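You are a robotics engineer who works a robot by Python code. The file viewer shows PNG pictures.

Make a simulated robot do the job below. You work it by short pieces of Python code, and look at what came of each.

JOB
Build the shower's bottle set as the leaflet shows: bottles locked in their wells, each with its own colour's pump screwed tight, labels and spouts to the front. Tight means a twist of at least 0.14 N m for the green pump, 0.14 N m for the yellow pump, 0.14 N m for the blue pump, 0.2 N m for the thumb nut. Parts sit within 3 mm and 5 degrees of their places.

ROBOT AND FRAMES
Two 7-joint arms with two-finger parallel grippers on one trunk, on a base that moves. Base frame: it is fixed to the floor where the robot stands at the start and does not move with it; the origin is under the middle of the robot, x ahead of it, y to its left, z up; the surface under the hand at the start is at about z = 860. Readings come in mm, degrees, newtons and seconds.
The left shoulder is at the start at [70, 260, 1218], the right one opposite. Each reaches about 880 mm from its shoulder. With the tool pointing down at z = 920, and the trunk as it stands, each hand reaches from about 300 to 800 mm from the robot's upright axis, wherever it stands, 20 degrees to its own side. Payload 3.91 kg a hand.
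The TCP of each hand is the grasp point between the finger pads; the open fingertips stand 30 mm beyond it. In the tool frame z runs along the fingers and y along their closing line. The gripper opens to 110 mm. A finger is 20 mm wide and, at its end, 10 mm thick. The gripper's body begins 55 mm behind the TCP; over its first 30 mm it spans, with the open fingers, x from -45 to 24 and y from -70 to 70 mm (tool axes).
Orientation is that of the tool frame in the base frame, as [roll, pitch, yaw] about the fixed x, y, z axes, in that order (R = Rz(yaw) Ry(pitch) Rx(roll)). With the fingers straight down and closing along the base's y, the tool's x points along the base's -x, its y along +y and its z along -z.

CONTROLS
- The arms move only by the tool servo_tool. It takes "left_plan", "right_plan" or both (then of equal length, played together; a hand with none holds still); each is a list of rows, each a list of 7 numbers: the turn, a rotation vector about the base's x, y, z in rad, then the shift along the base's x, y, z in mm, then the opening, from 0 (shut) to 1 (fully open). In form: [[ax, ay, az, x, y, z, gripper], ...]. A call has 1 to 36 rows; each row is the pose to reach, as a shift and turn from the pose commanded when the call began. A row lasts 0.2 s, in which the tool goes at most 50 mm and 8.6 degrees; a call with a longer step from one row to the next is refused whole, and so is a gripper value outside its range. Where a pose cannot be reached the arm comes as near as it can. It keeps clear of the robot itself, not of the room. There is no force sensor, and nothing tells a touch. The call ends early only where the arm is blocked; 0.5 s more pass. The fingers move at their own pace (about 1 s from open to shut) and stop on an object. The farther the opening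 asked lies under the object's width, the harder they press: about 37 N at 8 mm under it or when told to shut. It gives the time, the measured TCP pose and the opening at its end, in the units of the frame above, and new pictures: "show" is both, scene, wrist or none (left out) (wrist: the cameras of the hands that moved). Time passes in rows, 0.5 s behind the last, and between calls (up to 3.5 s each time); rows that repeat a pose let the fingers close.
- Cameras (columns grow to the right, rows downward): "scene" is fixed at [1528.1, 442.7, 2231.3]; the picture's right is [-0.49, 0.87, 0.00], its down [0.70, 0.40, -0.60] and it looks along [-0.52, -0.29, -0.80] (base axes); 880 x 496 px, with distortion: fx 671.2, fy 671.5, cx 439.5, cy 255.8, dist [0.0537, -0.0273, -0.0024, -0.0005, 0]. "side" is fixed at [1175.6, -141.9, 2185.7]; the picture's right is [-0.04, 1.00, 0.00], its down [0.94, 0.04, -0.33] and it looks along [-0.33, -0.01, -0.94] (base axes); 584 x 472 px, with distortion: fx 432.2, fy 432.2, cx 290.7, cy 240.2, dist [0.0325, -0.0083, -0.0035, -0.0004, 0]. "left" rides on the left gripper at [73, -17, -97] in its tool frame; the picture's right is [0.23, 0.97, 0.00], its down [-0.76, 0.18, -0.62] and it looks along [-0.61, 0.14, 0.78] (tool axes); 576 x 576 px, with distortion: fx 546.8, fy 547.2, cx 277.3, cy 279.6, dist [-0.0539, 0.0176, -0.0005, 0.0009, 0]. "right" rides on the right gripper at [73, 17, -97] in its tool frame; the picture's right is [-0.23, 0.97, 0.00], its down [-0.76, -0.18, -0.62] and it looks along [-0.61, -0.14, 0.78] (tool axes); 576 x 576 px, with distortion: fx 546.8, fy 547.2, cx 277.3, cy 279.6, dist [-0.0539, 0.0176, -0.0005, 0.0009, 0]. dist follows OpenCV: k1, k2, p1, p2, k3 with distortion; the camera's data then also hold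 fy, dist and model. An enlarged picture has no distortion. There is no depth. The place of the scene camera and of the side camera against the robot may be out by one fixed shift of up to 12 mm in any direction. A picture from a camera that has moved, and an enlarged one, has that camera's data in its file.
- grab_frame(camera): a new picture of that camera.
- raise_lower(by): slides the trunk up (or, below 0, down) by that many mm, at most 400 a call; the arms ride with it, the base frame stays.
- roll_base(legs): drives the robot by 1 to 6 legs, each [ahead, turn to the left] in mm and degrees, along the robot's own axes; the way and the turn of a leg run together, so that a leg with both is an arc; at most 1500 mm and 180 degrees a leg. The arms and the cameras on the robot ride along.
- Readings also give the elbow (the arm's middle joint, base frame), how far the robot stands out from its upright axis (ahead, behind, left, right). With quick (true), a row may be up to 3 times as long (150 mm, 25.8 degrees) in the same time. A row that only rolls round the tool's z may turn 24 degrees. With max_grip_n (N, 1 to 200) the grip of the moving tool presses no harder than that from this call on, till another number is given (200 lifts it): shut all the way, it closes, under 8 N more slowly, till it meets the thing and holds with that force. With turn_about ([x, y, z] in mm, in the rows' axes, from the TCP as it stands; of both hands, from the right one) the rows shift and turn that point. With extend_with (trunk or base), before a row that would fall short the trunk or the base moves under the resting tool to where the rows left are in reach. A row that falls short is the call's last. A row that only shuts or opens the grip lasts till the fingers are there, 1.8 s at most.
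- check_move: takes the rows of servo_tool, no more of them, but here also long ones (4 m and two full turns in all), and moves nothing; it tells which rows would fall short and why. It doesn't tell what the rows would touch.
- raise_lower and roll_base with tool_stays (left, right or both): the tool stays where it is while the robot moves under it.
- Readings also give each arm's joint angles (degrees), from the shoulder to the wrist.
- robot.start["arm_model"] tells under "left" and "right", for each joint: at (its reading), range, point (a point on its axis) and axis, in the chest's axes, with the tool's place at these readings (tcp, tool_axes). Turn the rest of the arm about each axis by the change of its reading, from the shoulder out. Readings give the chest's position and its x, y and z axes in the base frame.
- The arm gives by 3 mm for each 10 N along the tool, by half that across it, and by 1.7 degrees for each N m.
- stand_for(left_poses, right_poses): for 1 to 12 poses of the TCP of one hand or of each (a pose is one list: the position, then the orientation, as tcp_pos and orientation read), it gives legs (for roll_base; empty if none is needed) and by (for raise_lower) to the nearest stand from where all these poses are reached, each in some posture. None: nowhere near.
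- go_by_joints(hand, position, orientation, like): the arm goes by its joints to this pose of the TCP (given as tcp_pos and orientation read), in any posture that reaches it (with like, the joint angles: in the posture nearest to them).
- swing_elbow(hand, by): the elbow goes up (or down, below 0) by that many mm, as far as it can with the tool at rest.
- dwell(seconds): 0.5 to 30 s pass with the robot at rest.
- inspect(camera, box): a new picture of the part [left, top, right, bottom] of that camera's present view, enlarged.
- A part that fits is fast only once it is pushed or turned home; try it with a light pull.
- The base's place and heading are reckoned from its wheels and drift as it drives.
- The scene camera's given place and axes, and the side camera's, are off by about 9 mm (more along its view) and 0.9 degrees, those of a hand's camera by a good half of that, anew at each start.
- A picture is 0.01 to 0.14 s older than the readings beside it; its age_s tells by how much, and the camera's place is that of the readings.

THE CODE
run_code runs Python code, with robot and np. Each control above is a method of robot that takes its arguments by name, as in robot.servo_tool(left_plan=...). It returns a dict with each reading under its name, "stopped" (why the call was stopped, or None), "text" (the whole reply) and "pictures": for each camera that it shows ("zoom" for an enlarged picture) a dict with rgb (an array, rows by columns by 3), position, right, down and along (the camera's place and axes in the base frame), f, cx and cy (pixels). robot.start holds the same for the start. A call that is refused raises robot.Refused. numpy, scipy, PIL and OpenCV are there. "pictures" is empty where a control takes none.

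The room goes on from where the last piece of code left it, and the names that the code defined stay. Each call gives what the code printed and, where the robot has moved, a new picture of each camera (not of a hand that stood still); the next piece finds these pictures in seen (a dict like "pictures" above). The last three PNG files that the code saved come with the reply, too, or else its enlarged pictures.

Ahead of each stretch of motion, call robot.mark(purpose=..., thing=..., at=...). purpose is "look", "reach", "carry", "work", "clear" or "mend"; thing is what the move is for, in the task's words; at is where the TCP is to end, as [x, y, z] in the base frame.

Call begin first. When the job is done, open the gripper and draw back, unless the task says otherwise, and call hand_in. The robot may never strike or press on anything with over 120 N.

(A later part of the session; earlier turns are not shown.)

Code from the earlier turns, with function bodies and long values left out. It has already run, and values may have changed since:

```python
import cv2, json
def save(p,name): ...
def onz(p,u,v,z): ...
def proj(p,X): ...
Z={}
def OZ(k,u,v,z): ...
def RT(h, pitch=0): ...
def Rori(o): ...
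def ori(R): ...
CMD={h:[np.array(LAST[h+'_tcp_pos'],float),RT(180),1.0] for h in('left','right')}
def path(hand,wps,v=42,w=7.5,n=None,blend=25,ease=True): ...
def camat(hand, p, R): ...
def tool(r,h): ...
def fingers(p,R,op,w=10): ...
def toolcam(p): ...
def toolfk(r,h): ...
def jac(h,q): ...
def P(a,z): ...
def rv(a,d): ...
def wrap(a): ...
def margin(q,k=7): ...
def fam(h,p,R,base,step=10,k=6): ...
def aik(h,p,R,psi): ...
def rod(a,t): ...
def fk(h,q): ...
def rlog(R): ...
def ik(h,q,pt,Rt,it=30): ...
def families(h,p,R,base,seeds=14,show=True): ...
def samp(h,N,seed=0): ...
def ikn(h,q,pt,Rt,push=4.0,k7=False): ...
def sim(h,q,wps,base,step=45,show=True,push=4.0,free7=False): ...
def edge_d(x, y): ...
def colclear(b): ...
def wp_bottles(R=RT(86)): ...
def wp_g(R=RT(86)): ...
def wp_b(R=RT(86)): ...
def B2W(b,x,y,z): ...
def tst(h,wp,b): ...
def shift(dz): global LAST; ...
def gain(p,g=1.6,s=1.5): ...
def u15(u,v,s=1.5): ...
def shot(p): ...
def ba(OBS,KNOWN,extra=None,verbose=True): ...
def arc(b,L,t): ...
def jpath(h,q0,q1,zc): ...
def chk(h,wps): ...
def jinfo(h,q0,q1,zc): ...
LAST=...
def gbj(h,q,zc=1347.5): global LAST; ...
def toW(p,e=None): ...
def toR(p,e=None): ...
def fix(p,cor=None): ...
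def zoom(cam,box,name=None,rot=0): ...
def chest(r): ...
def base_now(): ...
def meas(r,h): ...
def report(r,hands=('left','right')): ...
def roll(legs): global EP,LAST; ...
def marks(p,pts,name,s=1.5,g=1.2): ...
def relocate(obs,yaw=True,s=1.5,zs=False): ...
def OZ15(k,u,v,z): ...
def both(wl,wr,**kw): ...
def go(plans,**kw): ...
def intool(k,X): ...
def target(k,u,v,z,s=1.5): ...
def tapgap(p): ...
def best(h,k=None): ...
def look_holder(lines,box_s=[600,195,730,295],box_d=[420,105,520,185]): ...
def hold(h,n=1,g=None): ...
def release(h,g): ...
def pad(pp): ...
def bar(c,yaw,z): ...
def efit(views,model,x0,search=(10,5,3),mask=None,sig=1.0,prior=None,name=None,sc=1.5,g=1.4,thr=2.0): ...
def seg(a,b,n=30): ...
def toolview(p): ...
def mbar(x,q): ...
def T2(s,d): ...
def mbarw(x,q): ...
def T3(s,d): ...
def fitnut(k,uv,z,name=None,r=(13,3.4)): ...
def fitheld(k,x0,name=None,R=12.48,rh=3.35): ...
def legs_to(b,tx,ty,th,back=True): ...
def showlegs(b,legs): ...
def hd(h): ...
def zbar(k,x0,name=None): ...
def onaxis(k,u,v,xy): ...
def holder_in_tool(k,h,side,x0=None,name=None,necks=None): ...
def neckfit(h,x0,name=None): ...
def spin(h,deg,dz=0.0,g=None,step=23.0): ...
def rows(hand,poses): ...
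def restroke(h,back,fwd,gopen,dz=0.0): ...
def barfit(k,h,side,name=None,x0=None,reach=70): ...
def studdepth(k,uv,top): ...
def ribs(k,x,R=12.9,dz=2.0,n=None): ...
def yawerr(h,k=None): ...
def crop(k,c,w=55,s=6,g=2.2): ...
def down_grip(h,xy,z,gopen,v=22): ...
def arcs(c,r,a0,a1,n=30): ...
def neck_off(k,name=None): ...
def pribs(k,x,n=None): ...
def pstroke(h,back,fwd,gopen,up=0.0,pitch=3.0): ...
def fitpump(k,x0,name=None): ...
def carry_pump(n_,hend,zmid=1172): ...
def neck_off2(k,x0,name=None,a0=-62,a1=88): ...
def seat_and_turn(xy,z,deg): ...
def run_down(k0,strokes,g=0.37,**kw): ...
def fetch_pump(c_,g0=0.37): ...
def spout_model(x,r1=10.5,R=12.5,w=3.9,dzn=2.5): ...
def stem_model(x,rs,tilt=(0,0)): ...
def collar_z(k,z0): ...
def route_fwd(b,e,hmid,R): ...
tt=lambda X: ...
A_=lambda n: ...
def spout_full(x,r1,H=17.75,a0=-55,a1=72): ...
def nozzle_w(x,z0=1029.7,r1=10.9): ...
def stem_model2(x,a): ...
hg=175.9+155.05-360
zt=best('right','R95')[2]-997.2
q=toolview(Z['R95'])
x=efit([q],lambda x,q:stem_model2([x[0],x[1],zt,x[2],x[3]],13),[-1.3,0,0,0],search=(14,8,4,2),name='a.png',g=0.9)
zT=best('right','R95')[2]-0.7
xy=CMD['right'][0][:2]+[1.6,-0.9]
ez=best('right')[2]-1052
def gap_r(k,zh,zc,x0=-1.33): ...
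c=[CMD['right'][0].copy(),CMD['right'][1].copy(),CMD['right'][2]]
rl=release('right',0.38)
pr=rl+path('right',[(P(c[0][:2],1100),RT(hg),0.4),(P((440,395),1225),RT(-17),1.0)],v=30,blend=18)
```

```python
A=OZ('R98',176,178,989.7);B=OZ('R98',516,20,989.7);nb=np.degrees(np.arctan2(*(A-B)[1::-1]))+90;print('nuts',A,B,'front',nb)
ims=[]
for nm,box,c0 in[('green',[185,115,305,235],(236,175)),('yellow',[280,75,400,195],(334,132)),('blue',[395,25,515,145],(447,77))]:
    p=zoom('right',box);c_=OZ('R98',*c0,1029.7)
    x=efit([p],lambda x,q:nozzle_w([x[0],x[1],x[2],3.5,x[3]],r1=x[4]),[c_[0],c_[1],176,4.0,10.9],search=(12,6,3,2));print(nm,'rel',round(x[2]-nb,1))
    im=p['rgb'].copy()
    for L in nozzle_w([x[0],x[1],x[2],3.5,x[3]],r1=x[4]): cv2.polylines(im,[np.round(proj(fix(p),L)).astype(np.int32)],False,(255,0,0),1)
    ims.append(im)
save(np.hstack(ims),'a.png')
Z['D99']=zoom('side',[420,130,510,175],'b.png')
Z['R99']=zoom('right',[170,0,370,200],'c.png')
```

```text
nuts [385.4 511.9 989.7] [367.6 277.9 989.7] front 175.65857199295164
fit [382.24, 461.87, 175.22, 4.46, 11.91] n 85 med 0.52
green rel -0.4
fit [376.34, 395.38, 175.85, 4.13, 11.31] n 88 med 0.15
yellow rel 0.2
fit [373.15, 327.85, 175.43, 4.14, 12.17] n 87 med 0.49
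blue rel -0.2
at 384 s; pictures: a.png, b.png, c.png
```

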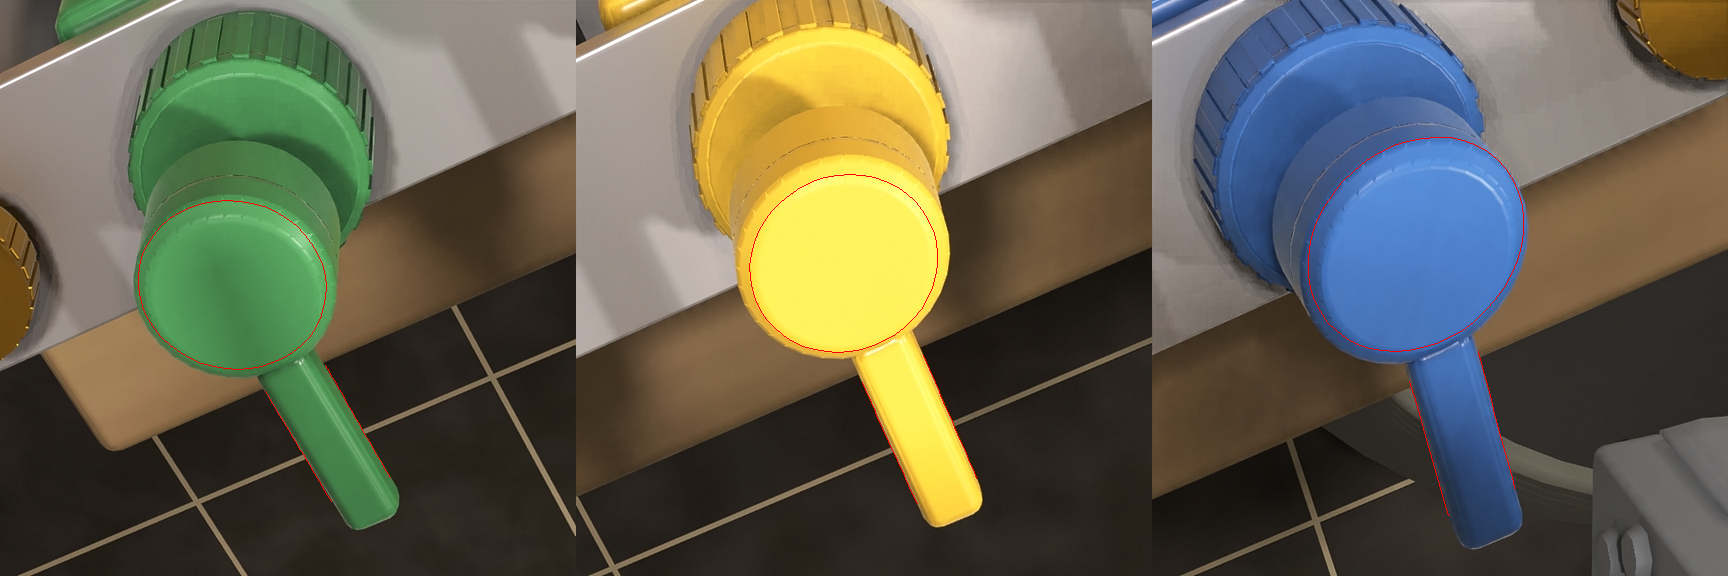

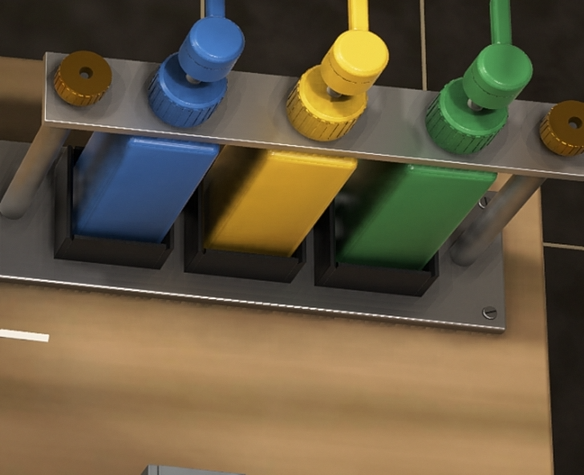

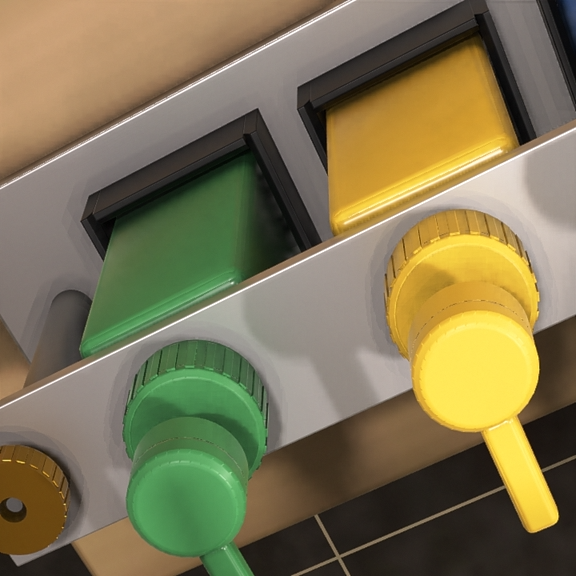

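```python
def edge_dir(p,uv0,uv1,z):
    a=onz(fix(p),*uv0,z) if False else None
    A=OZ(p,*uv0,z);B=OZ(p,*uv1,z)
    def m(x,q):
        d=np.array([np.cos(np.radians(x[1])),np.sin(np.radians(x[1])),0]);n=np.array([-d[1],d[0],0]);L=np.linalg.norm(B-A)/2
        return [(A+B)/2+x[0]*n+np.linspace(-L,L,40)[:,None]*d]
    return efit([Z[p]],m,[0,np.degrees(np.arctan2(*(B-A)[1::-1]))],search=(3,2))[1]
print('bar',edge_dir('R99',(560,130),(20,395),975.6))
print('yellow',edge_dir('R99',(495,154),(350,218),965))
print('green',edge_dir('R99',(232,285),(100,349),965))
print('side: bar',edge_dir('D99',(60,122),(560,168),975.6),'blue',edge_dir('D99',(137,140),(212,146),965),'yellow',edge_dir('D99',(276,152),(350,159),965),'green',edge_dir('D99',(414,167),(488,173),965))
Z['Send']=zoom('scene',[0,0,880,496])
a=robot.start['pictures']['scene']['rgb'] if 'pictures' in robot.start else None
e=robot.grab_frame(camera='scene')['pictures']['scene']['rgb']
save(np.vstack([a,e]),'a.png')
print(LAST['left_opening'],LAST['right_opening'])
```

```text
fit [0.5, 85.56] n 40 med 0.09
bar 85.56126532885101
fit [0.57, 84.39] n 40 med 0.08
yellow 84.39431304670958
fit [-0.13, 85.7] n 40 med 0.1
green 85.69571416355204
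fit [-1.07, 86.31] n 40 med 0.45
fit [0.21, 85.3] n 40 med 0.12
fit [-0.19, 84.85] n 40 med 0.13
fit [0.05, 86.28] n 40 med 0.12
side: bar 86.31089438779284 blue 85.3027591799154 yellow 84.8533205399811 green 86.2780649086905
65.4 110.0
at 384 s; pictures: a.png
```

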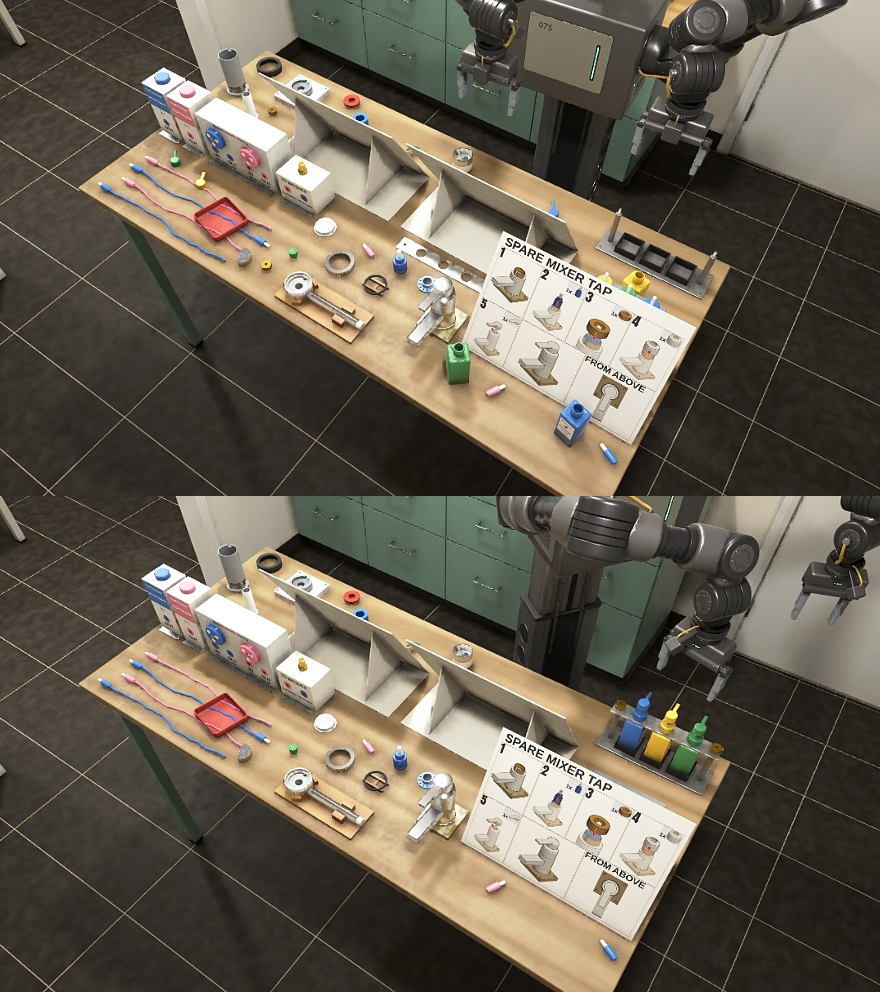

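Request:
hand_in()

```text
Handed in.
```

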